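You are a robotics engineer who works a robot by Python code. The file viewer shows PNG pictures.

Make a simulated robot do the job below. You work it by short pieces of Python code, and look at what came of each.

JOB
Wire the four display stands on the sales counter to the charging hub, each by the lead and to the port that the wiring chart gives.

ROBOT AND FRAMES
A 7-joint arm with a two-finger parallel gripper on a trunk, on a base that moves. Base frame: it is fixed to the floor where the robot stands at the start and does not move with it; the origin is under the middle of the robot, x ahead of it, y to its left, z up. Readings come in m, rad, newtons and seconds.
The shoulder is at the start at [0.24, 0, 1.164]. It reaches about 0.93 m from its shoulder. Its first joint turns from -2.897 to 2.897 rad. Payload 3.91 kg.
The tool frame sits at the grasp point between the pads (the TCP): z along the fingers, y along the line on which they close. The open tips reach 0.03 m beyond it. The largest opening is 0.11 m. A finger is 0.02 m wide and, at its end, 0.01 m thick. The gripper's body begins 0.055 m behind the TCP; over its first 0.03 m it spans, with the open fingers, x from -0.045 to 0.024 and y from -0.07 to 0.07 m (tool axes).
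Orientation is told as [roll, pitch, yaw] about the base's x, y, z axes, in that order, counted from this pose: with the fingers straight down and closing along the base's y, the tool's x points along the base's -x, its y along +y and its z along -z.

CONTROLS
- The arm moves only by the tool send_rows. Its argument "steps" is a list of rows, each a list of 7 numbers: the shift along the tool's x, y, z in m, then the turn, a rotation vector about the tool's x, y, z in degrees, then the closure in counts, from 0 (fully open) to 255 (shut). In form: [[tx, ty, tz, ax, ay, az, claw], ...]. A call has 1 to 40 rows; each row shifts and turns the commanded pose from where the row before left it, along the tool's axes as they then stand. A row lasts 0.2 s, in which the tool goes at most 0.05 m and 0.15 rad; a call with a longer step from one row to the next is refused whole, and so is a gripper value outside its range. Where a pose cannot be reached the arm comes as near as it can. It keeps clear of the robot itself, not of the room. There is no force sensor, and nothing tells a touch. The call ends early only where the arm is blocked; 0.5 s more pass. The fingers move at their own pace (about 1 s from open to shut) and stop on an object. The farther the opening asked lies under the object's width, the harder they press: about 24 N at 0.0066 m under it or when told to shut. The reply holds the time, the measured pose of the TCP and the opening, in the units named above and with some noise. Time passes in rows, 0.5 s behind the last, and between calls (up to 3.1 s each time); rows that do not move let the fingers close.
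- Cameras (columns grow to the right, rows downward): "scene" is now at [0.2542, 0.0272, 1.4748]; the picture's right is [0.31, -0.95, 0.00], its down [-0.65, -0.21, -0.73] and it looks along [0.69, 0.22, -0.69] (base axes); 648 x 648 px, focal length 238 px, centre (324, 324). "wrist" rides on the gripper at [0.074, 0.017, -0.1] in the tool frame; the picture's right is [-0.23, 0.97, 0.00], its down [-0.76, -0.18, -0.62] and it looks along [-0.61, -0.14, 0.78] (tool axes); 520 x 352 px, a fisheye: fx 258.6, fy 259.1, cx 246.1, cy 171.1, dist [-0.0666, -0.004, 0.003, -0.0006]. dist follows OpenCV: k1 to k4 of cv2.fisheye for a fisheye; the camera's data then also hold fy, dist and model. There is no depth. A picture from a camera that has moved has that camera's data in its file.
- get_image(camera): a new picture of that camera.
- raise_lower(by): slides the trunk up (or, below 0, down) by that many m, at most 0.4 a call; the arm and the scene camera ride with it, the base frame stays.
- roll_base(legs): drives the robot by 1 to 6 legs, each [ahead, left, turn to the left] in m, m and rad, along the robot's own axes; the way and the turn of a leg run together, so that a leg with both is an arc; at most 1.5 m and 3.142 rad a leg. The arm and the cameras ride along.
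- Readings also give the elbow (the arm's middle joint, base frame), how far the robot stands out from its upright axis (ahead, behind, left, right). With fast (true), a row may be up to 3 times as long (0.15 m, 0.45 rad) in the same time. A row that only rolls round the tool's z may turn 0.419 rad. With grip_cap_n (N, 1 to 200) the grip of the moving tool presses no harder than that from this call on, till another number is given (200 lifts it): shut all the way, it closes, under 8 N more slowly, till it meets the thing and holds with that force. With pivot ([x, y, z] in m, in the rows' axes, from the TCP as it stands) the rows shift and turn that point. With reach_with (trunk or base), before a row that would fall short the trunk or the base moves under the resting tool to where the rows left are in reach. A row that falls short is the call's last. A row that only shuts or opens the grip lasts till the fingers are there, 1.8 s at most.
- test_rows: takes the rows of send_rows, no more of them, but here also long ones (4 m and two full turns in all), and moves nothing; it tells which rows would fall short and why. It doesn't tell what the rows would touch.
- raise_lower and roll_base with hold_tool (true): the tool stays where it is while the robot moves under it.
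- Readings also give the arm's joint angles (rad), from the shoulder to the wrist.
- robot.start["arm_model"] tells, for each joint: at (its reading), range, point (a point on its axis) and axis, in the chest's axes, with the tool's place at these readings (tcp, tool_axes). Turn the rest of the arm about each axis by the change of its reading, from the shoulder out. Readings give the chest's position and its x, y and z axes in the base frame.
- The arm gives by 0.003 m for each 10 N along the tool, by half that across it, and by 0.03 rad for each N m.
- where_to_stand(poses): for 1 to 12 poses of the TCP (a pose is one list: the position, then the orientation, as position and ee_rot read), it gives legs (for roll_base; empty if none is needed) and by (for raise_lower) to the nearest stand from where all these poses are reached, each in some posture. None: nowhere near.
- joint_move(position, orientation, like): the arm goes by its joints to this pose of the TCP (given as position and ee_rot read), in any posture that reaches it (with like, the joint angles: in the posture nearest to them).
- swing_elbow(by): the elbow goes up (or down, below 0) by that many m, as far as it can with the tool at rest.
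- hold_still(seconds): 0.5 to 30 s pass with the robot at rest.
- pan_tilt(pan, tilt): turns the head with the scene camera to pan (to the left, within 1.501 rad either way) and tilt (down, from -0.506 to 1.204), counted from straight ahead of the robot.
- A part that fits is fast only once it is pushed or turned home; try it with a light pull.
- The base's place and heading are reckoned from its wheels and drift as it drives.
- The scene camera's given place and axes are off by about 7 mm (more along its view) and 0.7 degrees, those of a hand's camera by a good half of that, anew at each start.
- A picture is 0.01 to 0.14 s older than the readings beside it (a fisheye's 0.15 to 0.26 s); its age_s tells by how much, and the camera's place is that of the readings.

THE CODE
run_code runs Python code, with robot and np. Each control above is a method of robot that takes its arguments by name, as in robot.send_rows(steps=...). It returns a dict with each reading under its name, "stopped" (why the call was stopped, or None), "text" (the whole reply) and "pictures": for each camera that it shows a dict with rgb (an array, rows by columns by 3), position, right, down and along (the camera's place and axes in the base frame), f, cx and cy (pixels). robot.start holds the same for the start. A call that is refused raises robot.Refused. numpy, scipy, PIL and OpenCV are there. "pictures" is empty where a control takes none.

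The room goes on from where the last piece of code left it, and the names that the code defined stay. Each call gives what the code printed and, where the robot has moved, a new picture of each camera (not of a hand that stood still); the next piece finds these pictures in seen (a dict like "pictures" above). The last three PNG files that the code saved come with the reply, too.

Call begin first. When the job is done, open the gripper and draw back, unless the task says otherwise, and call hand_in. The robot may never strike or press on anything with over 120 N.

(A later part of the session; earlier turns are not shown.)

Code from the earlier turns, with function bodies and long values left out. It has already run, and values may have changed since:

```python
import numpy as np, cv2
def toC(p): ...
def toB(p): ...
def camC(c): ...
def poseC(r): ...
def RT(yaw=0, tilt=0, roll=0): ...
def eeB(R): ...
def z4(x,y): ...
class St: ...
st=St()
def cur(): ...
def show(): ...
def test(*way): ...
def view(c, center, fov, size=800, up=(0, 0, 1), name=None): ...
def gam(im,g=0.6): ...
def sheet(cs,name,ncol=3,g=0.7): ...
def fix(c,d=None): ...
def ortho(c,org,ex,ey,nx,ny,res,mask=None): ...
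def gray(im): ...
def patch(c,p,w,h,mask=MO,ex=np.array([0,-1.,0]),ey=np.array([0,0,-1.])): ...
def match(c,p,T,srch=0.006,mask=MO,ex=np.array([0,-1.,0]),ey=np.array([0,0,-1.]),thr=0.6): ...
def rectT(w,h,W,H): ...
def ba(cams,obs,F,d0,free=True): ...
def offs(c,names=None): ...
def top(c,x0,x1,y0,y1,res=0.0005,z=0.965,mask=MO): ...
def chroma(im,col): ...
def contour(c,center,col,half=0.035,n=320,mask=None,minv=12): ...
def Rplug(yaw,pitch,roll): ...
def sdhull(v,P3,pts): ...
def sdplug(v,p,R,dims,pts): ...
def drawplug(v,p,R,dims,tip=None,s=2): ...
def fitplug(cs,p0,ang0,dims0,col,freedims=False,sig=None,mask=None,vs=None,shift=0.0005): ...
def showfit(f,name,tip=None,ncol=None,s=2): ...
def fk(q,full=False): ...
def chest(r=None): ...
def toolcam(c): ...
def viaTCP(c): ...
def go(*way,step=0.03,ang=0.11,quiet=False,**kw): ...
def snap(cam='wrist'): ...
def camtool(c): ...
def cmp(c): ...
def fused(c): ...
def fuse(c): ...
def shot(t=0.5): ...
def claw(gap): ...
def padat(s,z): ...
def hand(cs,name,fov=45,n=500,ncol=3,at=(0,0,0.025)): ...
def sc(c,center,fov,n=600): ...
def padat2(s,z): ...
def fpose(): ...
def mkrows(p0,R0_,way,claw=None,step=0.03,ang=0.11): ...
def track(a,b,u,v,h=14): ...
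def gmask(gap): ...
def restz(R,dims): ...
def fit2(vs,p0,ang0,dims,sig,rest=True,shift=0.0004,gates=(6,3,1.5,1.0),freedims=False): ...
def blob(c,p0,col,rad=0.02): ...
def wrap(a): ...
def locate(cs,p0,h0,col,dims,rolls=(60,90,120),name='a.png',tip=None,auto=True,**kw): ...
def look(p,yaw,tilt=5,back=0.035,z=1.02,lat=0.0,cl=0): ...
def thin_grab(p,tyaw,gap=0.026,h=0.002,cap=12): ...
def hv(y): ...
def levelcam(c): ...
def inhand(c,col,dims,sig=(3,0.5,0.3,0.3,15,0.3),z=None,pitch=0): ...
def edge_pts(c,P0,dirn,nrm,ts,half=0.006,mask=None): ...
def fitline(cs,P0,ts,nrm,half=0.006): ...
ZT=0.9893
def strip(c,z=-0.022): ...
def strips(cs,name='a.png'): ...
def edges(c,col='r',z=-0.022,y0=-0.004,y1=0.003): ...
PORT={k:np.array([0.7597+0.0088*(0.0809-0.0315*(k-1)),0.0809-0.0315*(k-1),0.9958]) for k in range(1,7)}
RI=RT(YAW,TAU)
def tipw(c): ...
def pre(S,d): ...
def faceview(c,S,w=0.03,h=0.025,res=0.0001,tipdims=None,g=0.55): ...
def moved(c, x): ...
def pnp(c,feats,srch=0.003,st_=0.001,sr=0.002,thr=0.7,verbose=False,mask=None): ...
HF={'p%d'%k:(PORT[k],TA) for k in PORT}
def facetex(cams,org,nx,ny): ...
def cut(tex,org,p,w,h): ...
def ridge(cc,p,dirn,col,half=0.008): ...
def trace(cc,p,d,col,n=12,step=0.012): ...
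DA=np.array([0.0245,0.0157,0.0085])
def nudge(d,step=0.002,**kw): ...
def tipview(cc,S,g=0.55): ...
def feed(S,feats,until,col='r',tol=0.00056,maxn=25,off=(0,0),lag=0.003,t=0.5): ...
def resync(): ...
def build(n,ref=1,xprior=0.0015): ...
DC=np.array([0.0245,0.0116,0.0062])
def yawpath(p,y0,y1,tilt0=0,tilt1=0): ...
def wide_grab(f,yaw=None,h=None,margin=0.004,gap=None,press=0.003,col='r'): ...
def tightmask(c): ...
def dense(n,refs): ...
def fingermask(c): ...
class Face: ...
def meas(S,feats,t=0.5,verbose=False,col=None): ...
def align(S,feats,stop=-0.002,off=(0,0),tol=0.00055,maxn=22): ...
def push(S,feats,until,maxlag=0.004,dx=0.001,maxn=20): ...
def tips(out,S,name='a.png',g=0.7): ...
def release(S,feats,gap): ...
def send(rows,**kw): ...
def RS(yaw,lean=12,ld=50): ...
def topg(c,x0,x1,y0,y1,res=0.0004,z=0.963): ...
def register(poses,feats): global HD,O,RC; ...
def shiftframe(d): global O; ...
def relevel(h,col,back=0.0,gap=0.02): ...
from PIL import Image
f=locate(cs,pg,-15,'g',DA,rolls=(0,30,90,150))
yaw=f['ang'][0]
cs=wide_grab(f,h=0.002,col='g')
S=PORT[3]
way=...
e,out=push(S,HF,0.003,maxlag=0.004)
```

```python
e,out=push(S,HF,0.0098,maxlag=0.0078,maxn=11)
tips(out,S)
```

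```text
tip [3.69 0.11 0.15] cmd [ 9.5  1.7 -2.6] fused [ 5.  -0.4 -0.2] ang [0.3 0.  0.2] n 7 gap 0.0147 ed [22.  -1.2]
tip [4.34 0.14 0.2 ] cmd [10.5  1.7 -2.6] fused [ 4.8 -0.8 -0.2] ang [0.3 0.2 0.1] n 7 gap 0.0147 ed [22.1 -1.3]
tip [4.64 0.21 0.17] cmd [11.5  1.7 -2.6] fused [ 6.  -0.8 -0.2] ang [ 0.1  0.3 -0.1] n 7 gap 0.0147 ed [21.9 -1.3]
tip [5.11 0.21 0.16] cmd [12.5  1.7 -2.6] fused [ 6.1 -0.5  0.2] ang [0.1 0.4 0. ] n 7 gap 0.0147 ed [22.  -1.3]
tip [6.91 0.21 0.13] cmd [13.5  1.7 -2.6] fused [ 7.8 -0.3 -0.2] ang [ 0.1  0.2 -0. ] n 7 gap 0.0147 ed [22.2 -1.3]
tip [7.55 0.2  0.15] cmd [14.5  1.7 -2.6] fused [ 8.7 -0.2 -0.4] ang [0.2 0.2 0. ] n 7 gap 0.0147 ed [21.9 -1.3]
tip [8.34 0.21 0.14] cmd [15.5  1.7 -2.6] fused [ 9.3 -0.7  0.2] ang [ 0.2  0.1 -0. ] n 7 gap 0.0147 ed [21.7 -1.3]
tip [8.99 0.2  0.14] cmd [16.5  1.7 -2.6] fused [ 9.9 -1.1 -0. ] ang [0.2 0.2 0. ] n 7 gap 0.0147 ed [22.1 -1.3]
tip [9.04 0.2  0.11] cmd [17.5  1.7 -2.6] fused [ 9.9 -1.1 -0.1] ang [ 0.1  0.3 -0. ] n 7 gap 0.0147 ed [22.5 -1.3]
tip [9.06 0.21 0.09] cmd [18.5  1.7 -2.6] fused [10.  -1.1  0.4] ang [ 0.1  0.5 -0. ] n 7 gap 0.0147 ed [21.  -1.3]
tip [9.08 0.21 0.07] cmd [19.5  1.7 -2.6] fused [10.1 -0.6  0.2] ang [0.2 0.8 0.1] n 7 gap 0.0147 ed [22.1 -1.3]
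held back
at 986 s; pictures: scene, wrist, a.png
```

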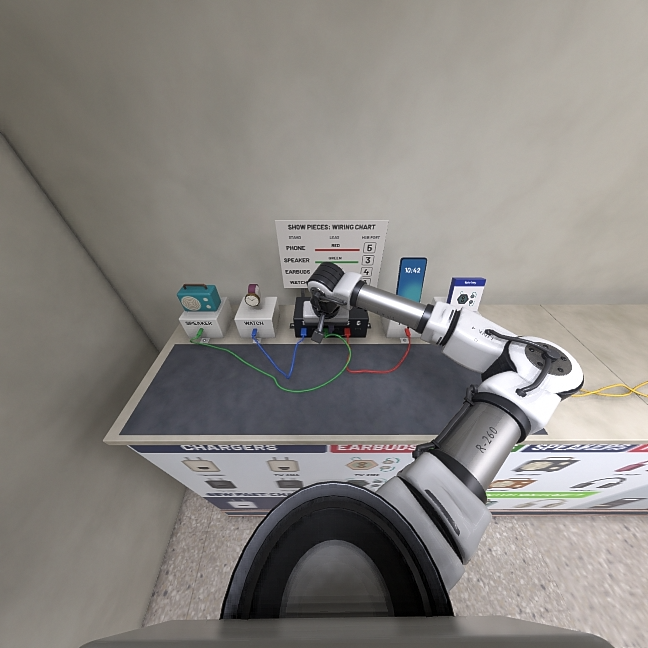

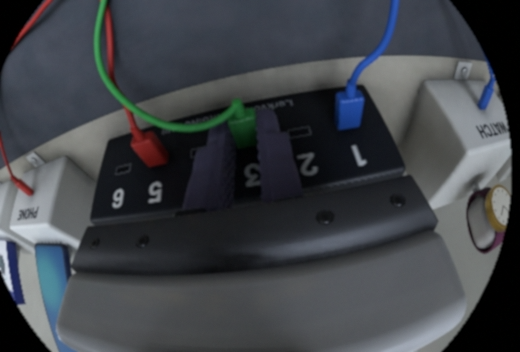

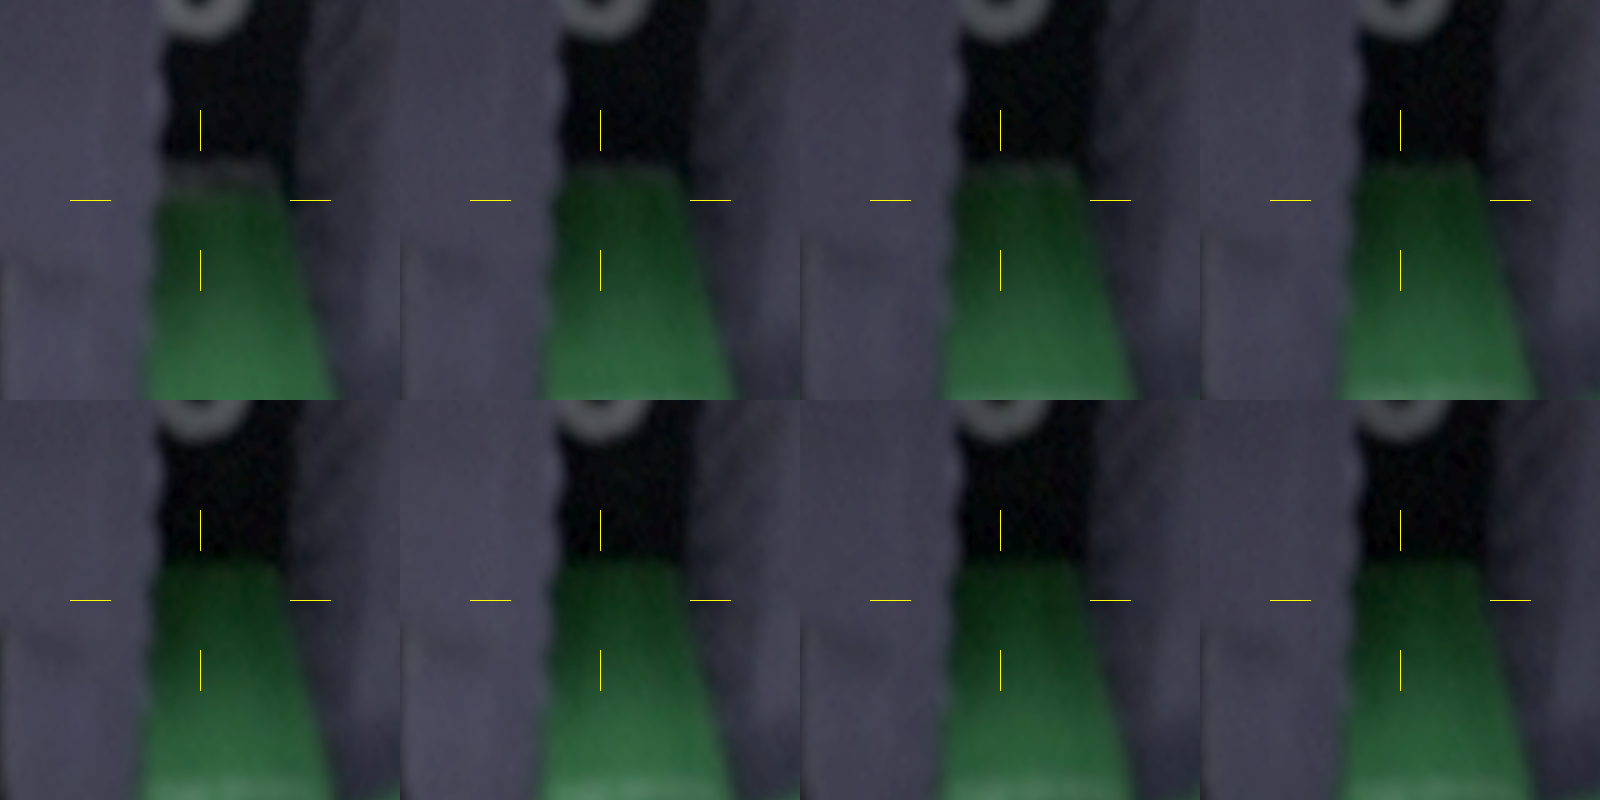

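```python
release(S,HF,0.0215)
c1=shot()
go((np.array([0.70,-0.015,1.07]),RT(0,10)),quiet=True); c2=shot()
go((np.array([0.67,-0.05,1.06]),RT(0,15)),quiet=True); c3=shot()
Image.fromarray(np.vstack([faceview(c,PORT[4],w=0.11,h=0.035,res=0.00018) for c in (c1,c3)])).save('a.png')
Image.fromarray(topg(c3,0.52,0.78,-0.2,0.2,res=0.0004)).save('b.png')
```

```text
tip [9.04 0.22 0.2 ] cmd [11.5  1.7 -2.6] fused [ 9.8 -0.9  0.1] ang [ 0.2 -0.5 -0. ] n 7 gap 0.0147 ed [21.9 -1.4]
tip [8.98 0.22 0.22] cmd [10.   1.7 -2.6] fused [ 9.9 -0.6  0.2] ang [ 0.2 -0.7  0. ] n 7 gap 0.0147 ed [21.7 -1.4]
light pull moved -0.06
at 996 s; pictures: scene, wrist, a.png, b.png
```

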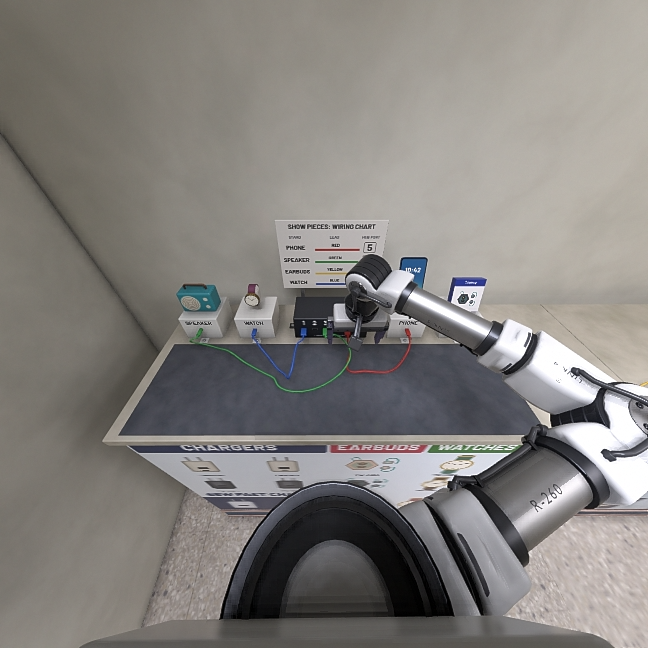

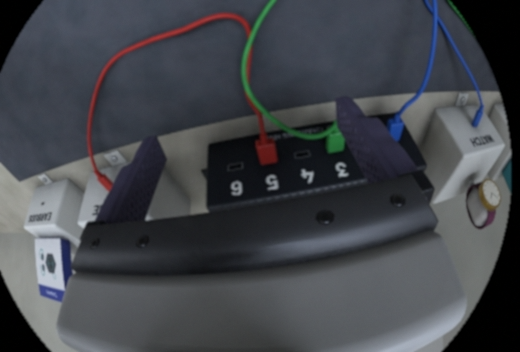

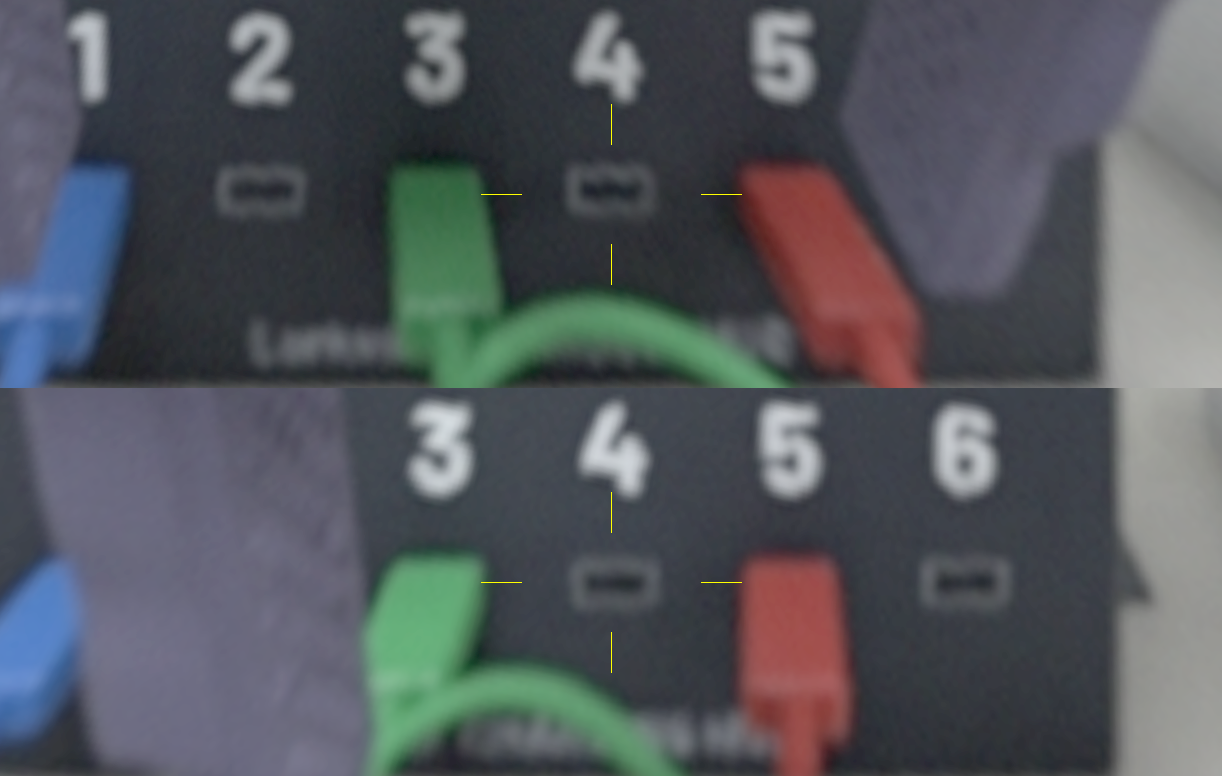

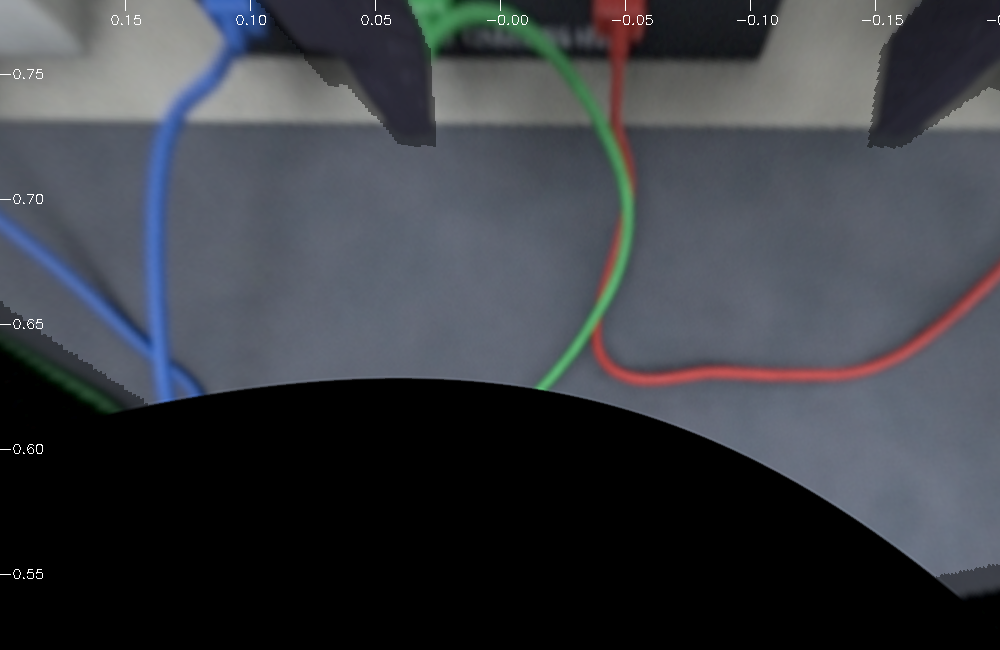

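```python
go((np.array([0.60,0.02,1.10]),RT(0,0)),quiet=True); c1=shot()
go((np.array([0.60,0.07,1.10]),RT(0,0)),quiet=True); c2=shot()
Image.fromarray(np.vstack([topg(c,0.52,0.78,-0.12,0.32,res=0.0005) for c in (c1,c2)])).save('b.png')
```

```text
at 999 s; pictures: scene, wrist, b.png
```

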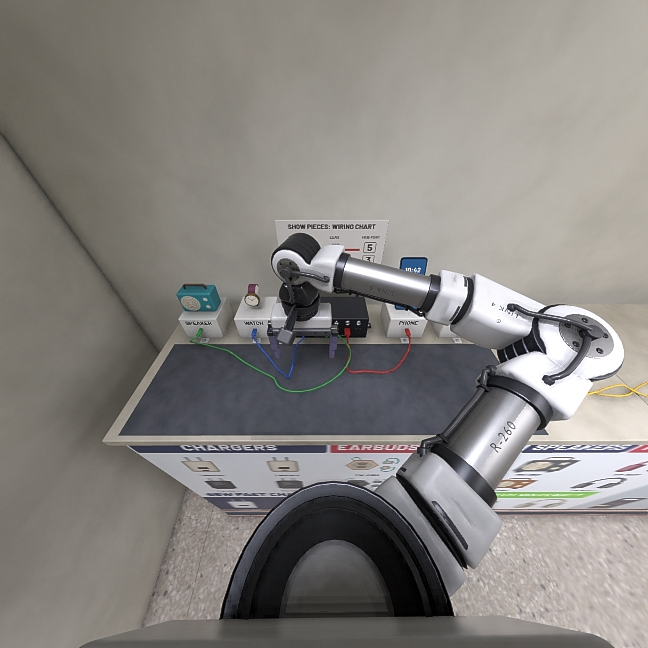

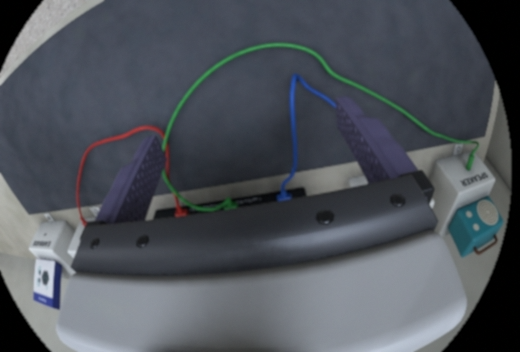

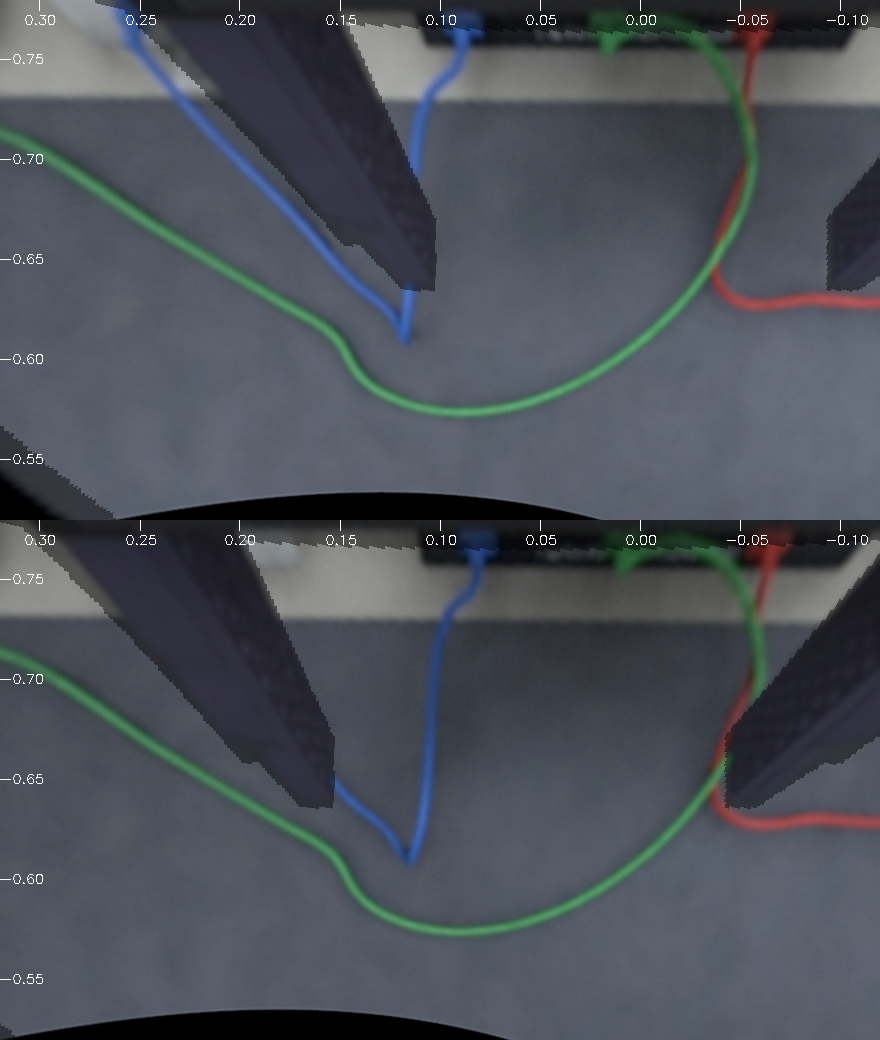

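```python
go((np.array([0.61,0.0,1.05]),RT(-47,0),claw(0.03)),quiet=True)
cs=thin_grab(np.array([0.611,0.0]),-47,gap=0.03,h=0.0,cap=4)
go((np.array([0.606,0.005,ZT+0.008]),RT(-45,0)),step=0.004,quiet=True)
go((np.array([0.585,0.035,ZT+0.008]),RT(-30,0)),step=0.006,quiet=True); a=shot()
go((np.array([0.567,0.068,ZT+0.008]),RT(-18,0)),step=0.005); b=shot()
```

```text
gap 0.0
p [0.5639 0.0642 0.999 ] roll,tilt,yaw [  0.23   0.4  -18.16] gap 0.0 q [1.07, 1.737, -1.524, 2.393, -1.429, 1.478, -1.508] elb [ 0.441 -0.273  1.228] t 1011.5
at 1012 s; pictures: scene, wrist
```

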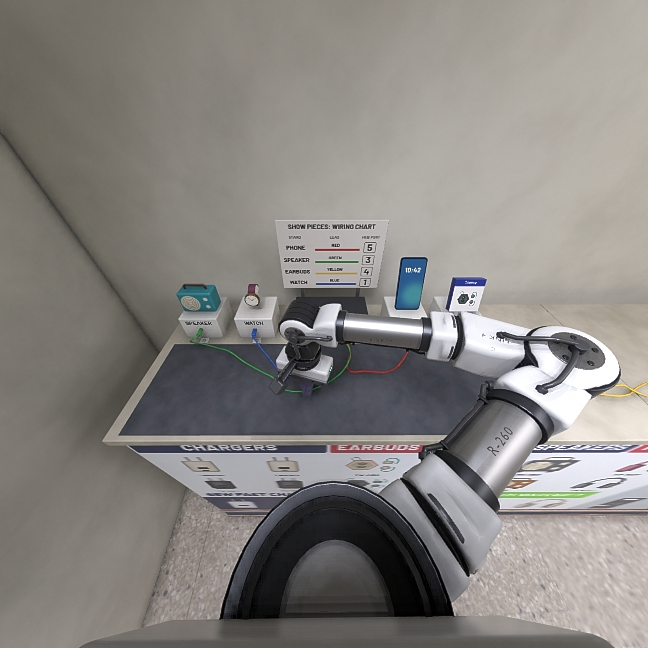

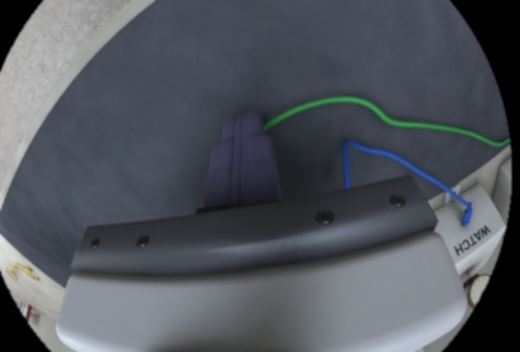

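```python
print([c['fp']-[0,0,ZT] for c in cs])
go((st.cp+[0,0,0.02],st.cR),quiet=True)
R=RT(-47,0)
go((np.array([0.612,-0.001,1.02]),R,claw(0.03)),quiet=True); c0=shot()
go((np.array([0.612,-0.001,ZT]),R),step=0.006,quiet=True); c=shot(); print(c['fp']-[0,0,ZT])
for i in range(4):
    h=c['fp'][2]-ZT
    if h<0.0006: break
    go((st.cp-[0,0,max(0.001,h)],R),quiet=True); c=shot(); print(c['fp']-[0,0,ZT])
hand(cs+[c],'a.png',fov=60)
```

```text
[array([ 0.6086, -0.0009,  0.0024]), array([ 0.6086, -0.0009,  0.0024])]
[ 0.6096 -0.003   0.0017]
[ 0.6094 -0.0033 -0.0003]
at 1018 s; pictures: scene, wrist, a.png
```

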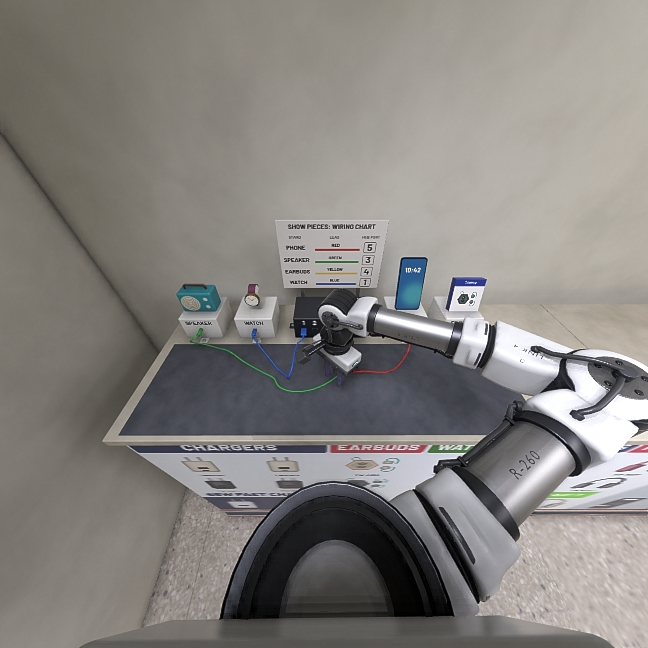

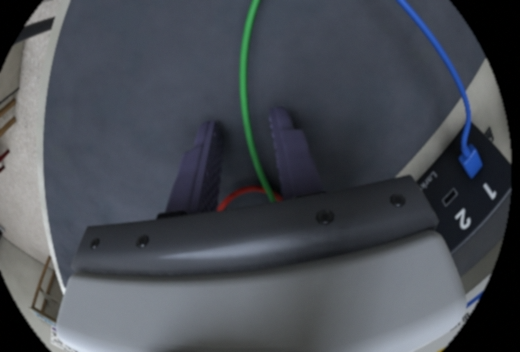

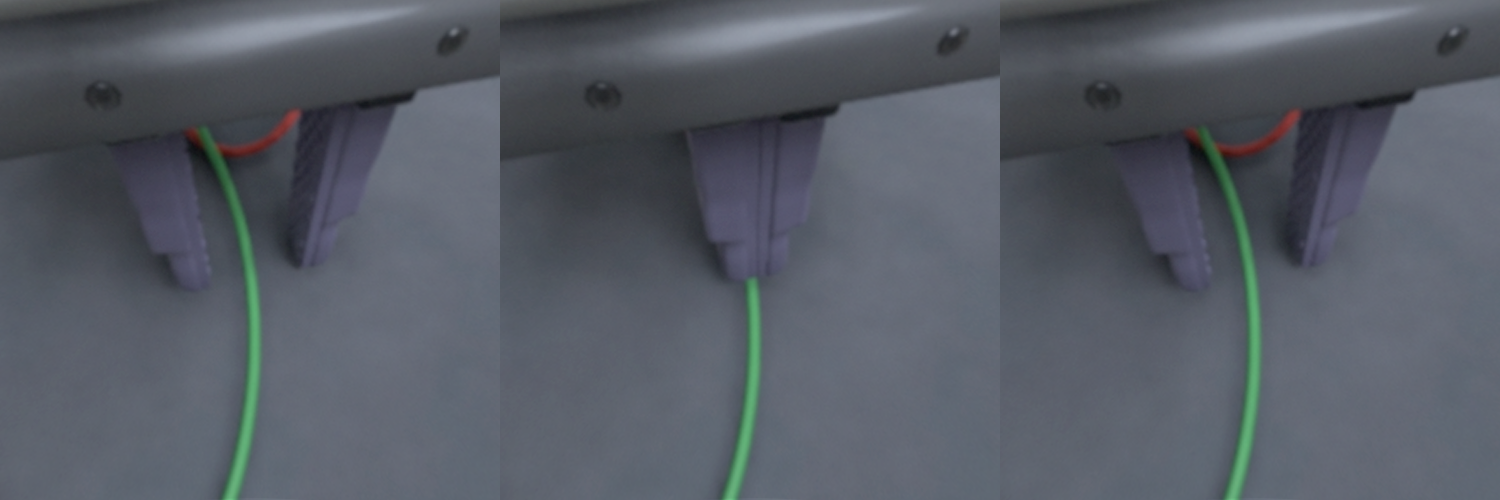

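```python
send([[0,0,0,0,0,0,255]],grip_cap_n=4); c=shot(1); print(st.r['finger_gap'])
if st.r['finger_gap']>0.001:
    go((np.array([0.608,0.003,ZT+0.008]),RT(-45,0)),step=0.004,quiet=True)
    go((np.array([0.587,0.035,ZT+0.008]),RT(-30,0)),step=0.006,quiet=True); a=shot()
    go((np.array([0.572,0.066,ZT+0.008]),RT(-18,0)),step=0.005); b=shot()
```

```text
0.0039
p [0.5675 0.0646 1.0007] roll,tilt,yaw [  0.4    0.11 -18.11] gap 0.0039 q [1.07, 1.74, -1.524, 2.381, -1.422, 1.473, -1.522] elb [ 0.436 -0.273  1.233] t 1026.1
at 1027 s; pictures: scene, wrist
```

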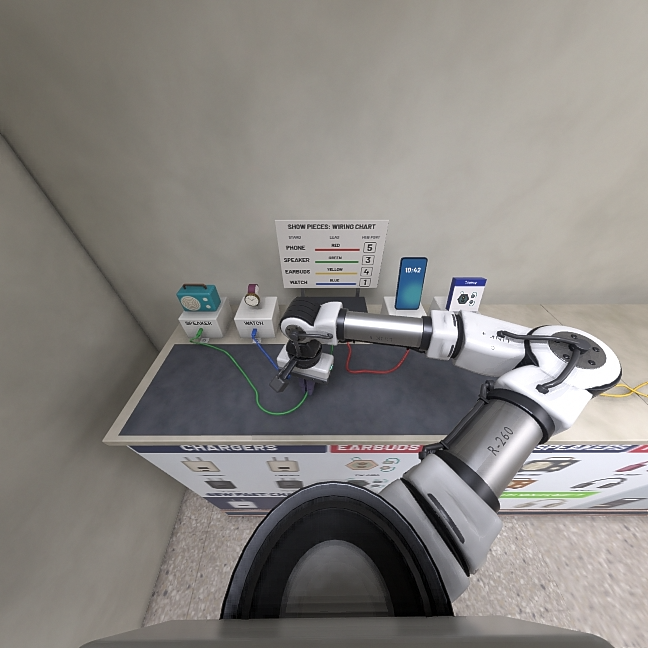

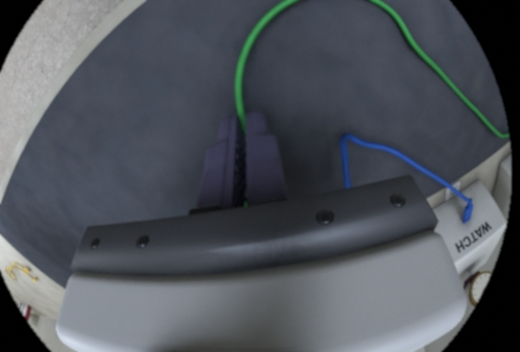

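```python
go((np.array([0.571,0.067,ZT+0.001]),RT(-18,0)),step=0.004,quiet=True)
send([[0,0,0,0,0,0,claw(0.025)]],grip_cap_n=200); shot(0.7)
go((st.cp+[0,0,0.06],st.cR,0),(np.array([0.66,0.0,1.08]),RT(0,10)),quiet=True); c=shot()
Image.fromarray(faceview(c,PORT[4],w=0.11,h=0.06,res=0.00018)).save('a.png')
```

```text
at 1031 s; pictures: scene, wrist, a.png
```

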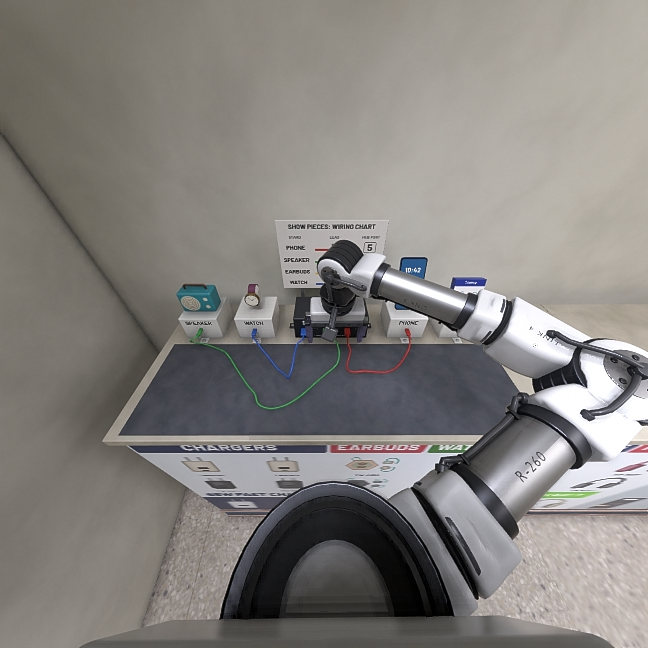

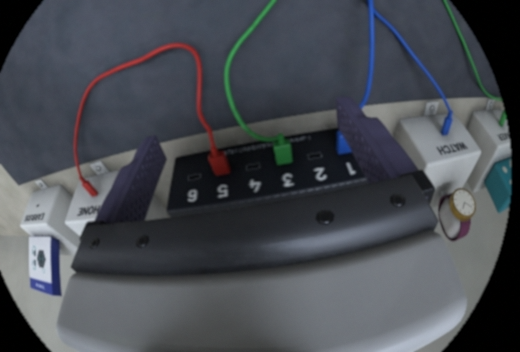

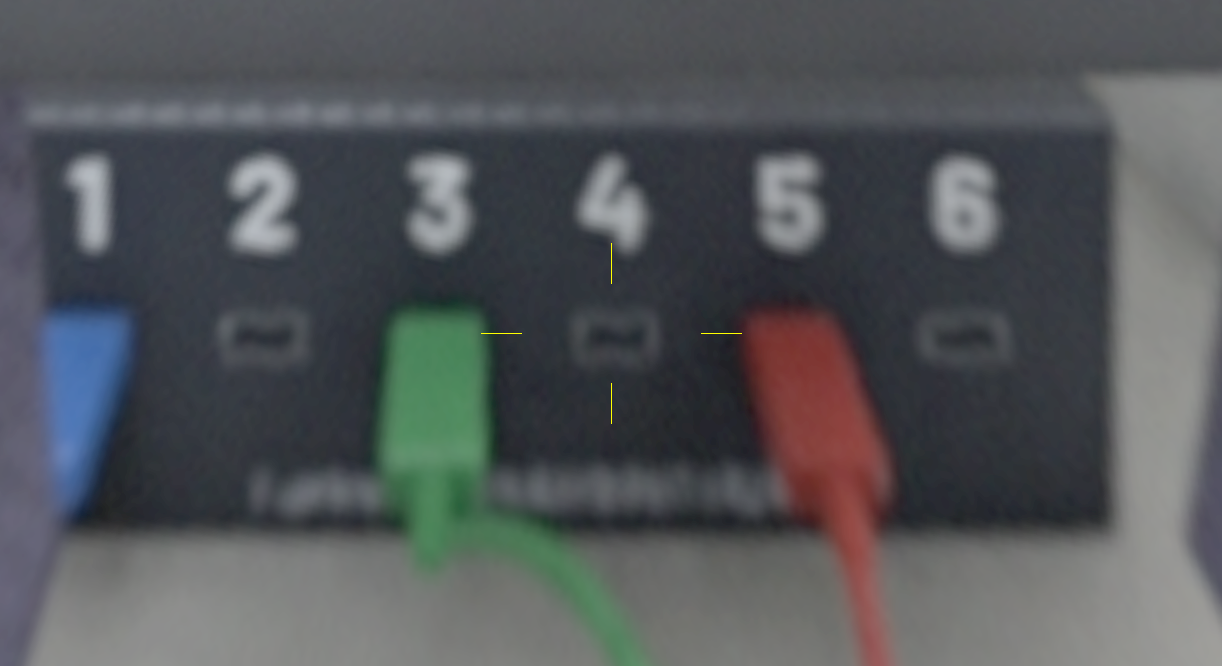

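```python
cA=c
go((np.array([0.67,-0.03,1.07]),RT(-45,10)),(np.array([0.66,-0.04,1.06]),RT(-75,15)),quiet=True); cB=shot()
def cpts(c,col,x0,x1):
    pass
Image.fromarray(np.hstack([gam(view(fix(k),np.array([0.70,0.0,0.985]),60,600)['rgb'],0.7) for k in (cA,cB)])).save('a.png')
```

```text
at 1035 s; pictures: scene, wrist, a.png
```

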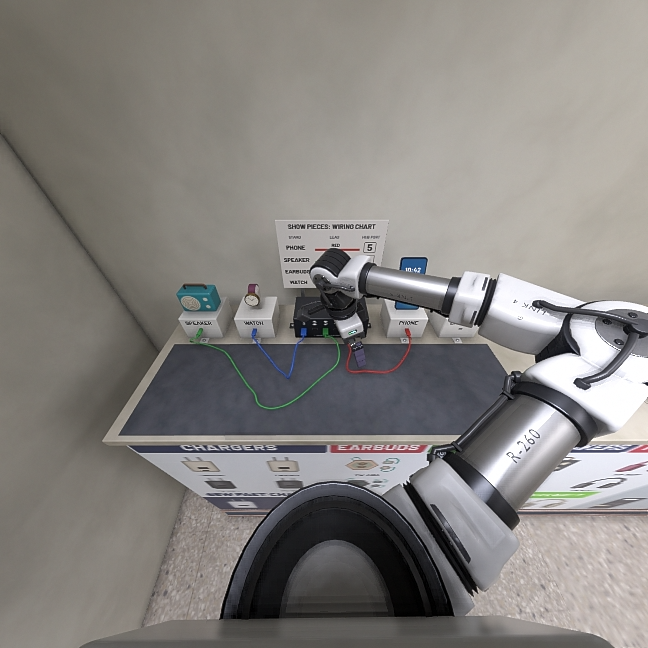

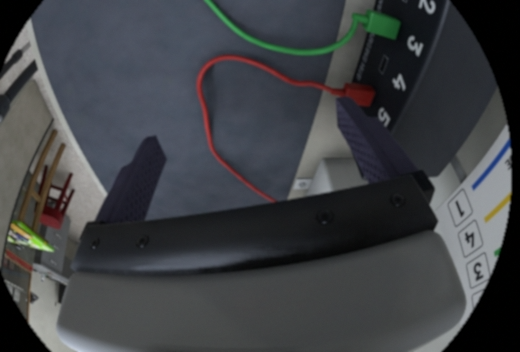

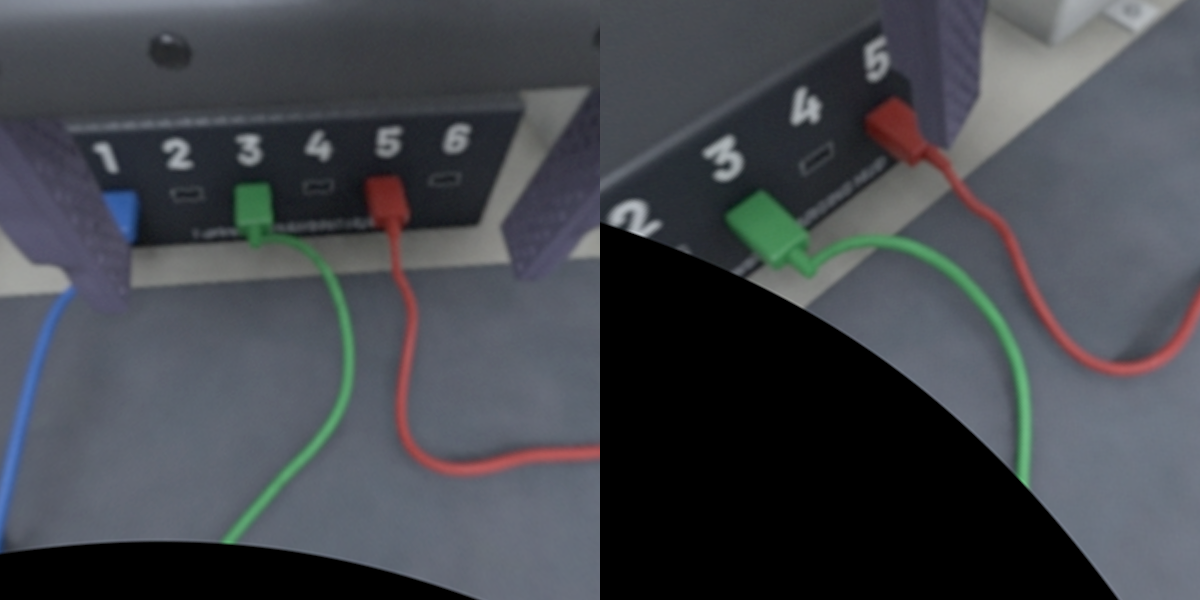

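```python
go((np.array([0.62,0.0,1.16]),RT(-30,5)),(np.array([0.60,0.05,1.16]),RT(0,5)),quiet=True)
r=robot.roll_base(legs=[[0,-0.3,0]]); st.r=r; print(r['stopped']); resync(); show()
go((np.array([0.64,-0.1,1.12]),RT(0,10)),quiet=True)
xs=register([(np.array([0.69,0.0,1.05]),RT(0,20)),(np.array([0.70,0.03,1.045]),RT(0,20)),(np.array([0.70,-0.02,1.045]),RT(0,20))],HF)
```

```text
None
p [ 0.5936 -0.2556  1.1637] roll,tilt,yaw [ 0.34  5.21 -0.17] gap 0.1099 q [1.089, 1.829, -1.105, 2.189, -1.166, 1.738, -1.95] elb [ 0.42  -0.572  1.28 ] t 1041.0
pnp ['p2', 'p4', 'd2', 'd3', 'd4', 'd5', 'd6', 'l2', 'l3', 'l4', 'l5', 'l6', 't0', 't3', 't4'] [ 0.74 -0.94 -0.17 -1.1  -1.07  0.27] sd [0.19 0.22 0.16] rms 0.07
pnp ['p2', 'p4', 'd1', 'd2', 'd3', 'd4', 'd5', 'l1', 'l2', 'l3', 'l4', 'l5', 't0', 't3', 't4'] [-0.04 -1.62  0.47  0.46 -4.08  2.7 ] sd [0.18 0.22 0.17] rms 0.12
pnp ['p4', 'p6', 'd3', 'd4', 'd5', 'd6', 'l3', 'l4', 'l5', 'l6', 't3', 't4'] [ 0.38 -0.91  0.13 -0.41 -3.38 -0.69] sd [0.24 0.28 0.18] rms 0.08
at 1047 s; pictures: scene, wrist
```

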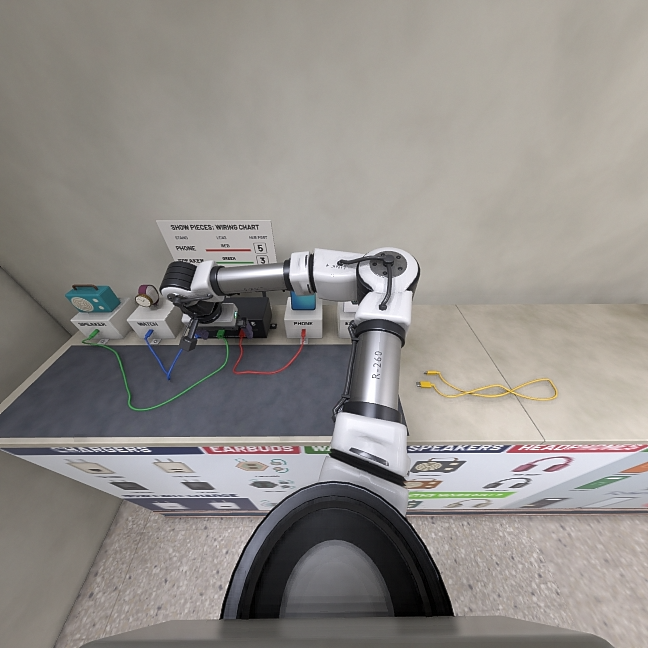

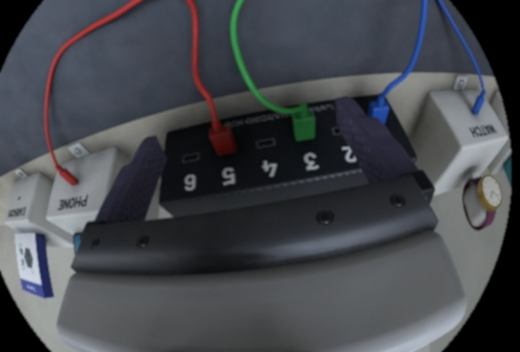

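```python
d=np.mean([x[2][:3] for x in xs],0); print(d); shiftframe(d)
way=[(np.array([0.62,-0.1,1.12]),RT(-30,5)),(np.array([0.60,-0.35,1.12]),RT(-110,0)),(np.array([0.60,-0.5,1.12]),RT(-190,0)),(np.array([0.60,-0.55,1.08]),RT(-270,5))]
test(*way); go(*way); c=shot()
Image.fromarray(topg(c,0.52,0.70,-0.70,-0.46,res=0.00025)).save('b.png')
```

```text
[ 0.0004 -0.0012  0.0001]
every row is in reach
p [ 0.6007 -0.5501  1.0828] roll,tilt,yaw [-0.06  5.1  89.73] gap 0.1099 q [1.649, 1.92, -1.51, 1.895, -1.134, 1.494, 1.808] elb [ 0.244 -0.62   1.295] t 1057.3
at 1058 s; pictures: scene, wrist, b.png
```

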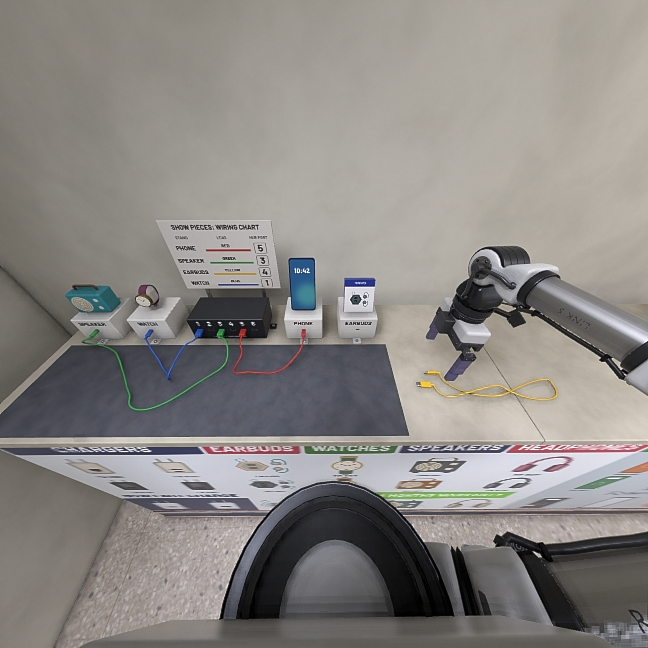

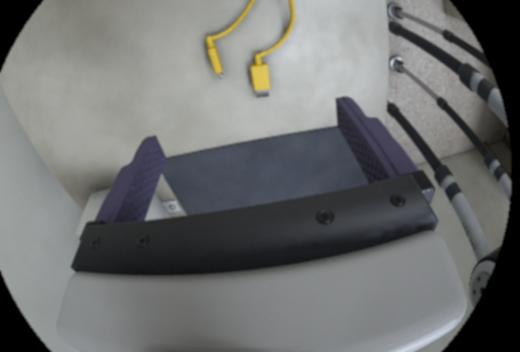

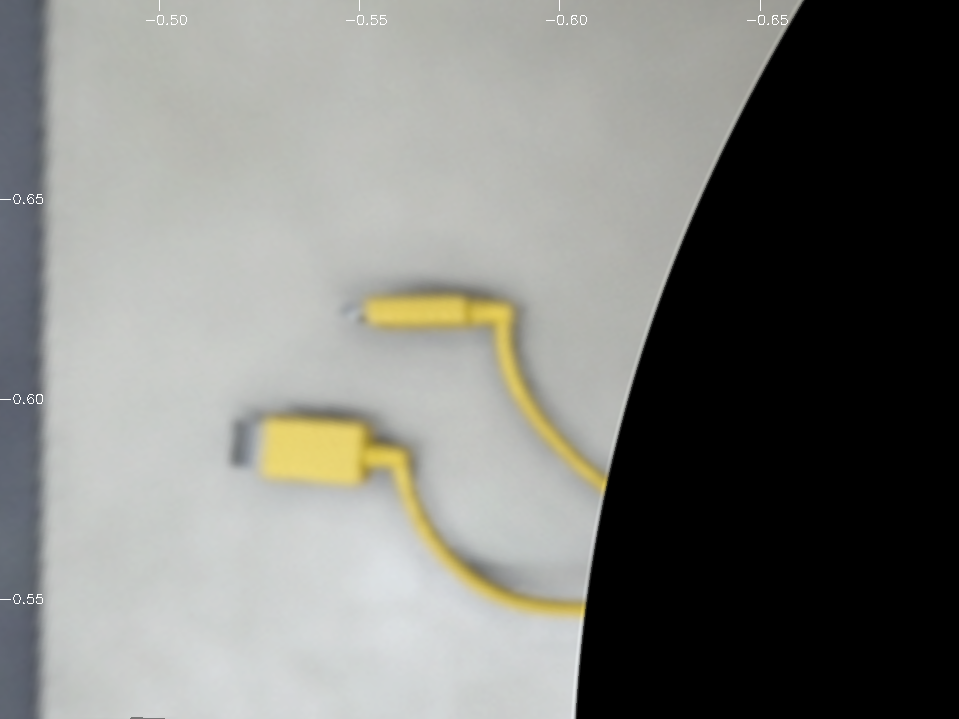

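```python
st.col='y'
pa=np.array([0.588,-0.538])
cs=[look(pa,-274,z=1.02),look(pa,-274,z=1.02,lat=0.025),look(pa,-274,z=1.02,lat=-0.025)]
fa=locate(cs,pa,86,'y',DA,rolls=(0,90),name='a.png')
fc=locate(cs,np.array([0.622,-0.563]),90,'y',DC,rolls=(0,90),name='b.png',auto=False)
go((np.array([0.588,-0.538,1.06]),RT(-274,0)),*yawpath(np.array([0.588,-0.538,1.06]),-274,-94))
```

```text
{'p': array([ 0.5874, -0.5369,  0.958 ]), 'ang': array([85.8218,  0.8786,  0.    ]), 'dims': array([0.0245, 0.0157, 0.0085]), 'sh': array([ 0.0958, -0.0459, -0.5982,  0.0833,  0.4434, -0.5572]), 'rms': np.float64(0.220171365007922), 'n': 652}
[(0, 421), (131, 363)]
{'p': array([ 0.6209, -0.5662,  0.9652]), 'ang': array([90.4712, -0.5715, 87.4078]), 'dims': array([0.0245, 0.0116, 0.0062]), 'sh': array([ 0.0689,  0.1271,  0.3661, -0.2768, -0.7299, -0.4428]), 'rms': np.float64(0.129202004944525), 'n': 481}
[(17, 213), (87, 419)]
p [ 0.5873 -0.5388  1.0627] roll,tilt,yaw [  0.    -0.11 -93.79] gap 0.1099 q [1.635, 1.662, -1.363, 2.009, -1.396, 1.719, -1.114] elb [ 0.243 -0.64   1.207] t 1068.8
at 1069 s; pictures: scene, wrist, a.png, b.png
```

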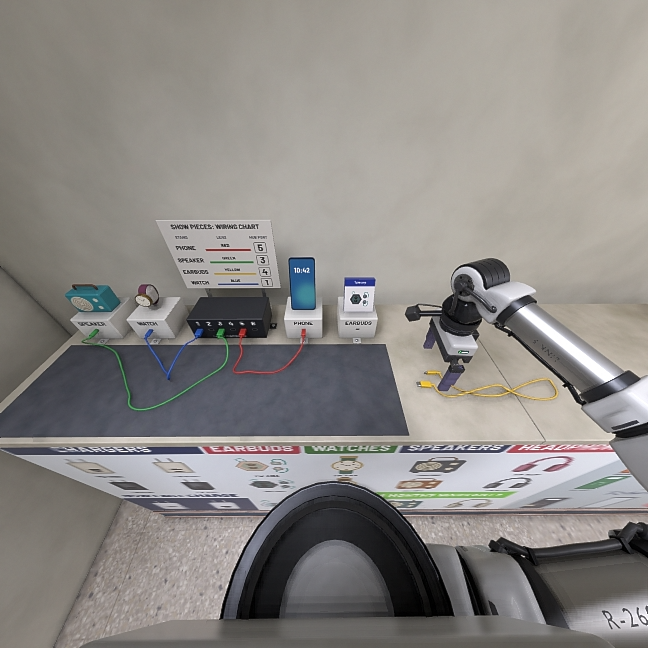

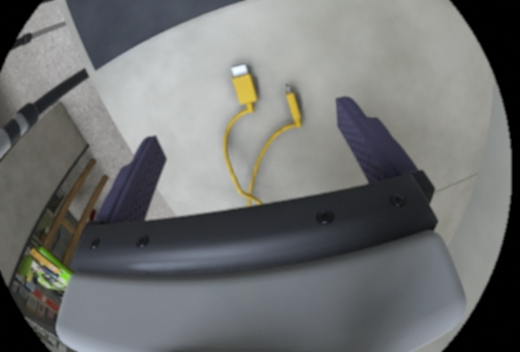

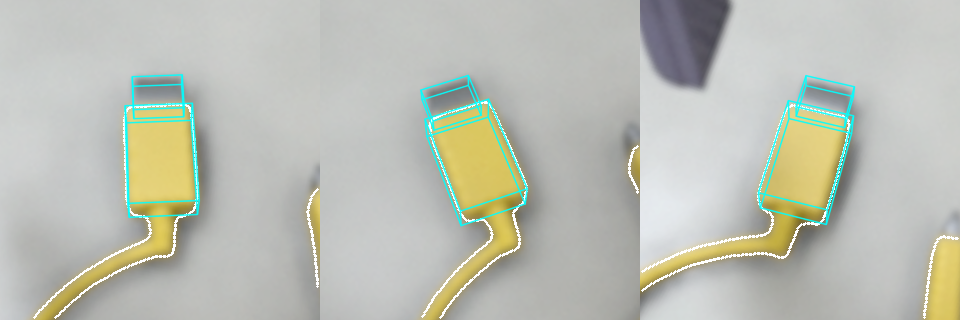

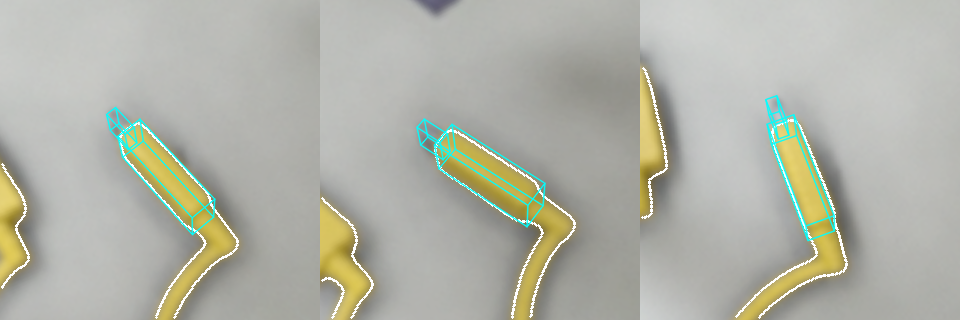

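```python
cs=thin_grab(np.array([0.588,-0.5365]),-94.2,gap=0.026,h=-0.0015,cap=10); print([c['fp']-[0,0,ZT] for c in cs])
if 0.014<st.r['finger_gap']<0.017:
    send([[0,0,0,0,0,0,255]],grip_cap_n=25); shot(0.5)
    go((np.array([0.585,-0.53,1.03]),RT(-94,0)),(np.array([0.57,-0.44,1.07]),RT(-94,0)),step=0.012); c=shot()
```

```text
gap 0.0153
[array([ 0.5875, -0.5366,  0.0026]), array([ 0.5875, -0.5366,  0.0026])]
p [ 0.5678 -0.4408  1.0721] roll,tilt,yaw [ -0.11  -0.   -93.68] gap 0.0146 q [1.562, 1.689, -1.312, 2.224, -1.318, 1.703, -0.819] elb [ 0.271 -0.638  1.22 ] t 1078.6
at 1079 s; pictures: scene, wrist
```

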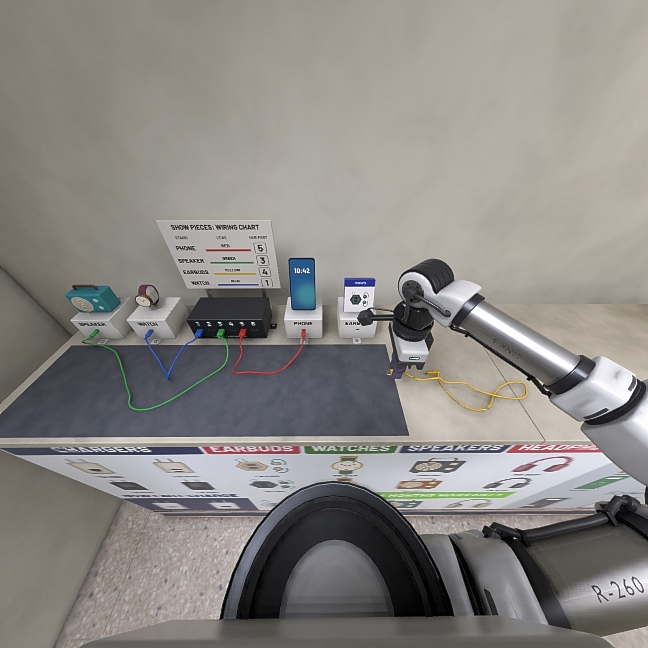

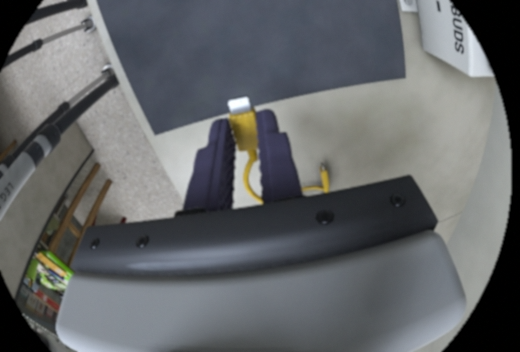

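```python
go((np.array([0.57,-0.28,1.06]),RT(-94,0)),step=0.012,quiet=True); s1=snap('scene')
go((np.array([0.565,-0.12,1.03]),RT(-110,0)),step=0.012); c=shot()
Image.fromarray(s1['rgb'][300:460,200:600]).resize((1200,480),Image.BICUBIC).save('a.png')
```

```text
p [ 0.5646 -0.12    1.0317] roll,tilt,yaw [  -0.06   -0.   -110.18] gap 0.0146 q [0.693, 1.866, -1.504, 2.257, -1.299, 1.435, 0.328] elb [ 0.525 -0.474  1.277] t 1085.7
at 1086 s; pictures: scene, wrist, a.png
```

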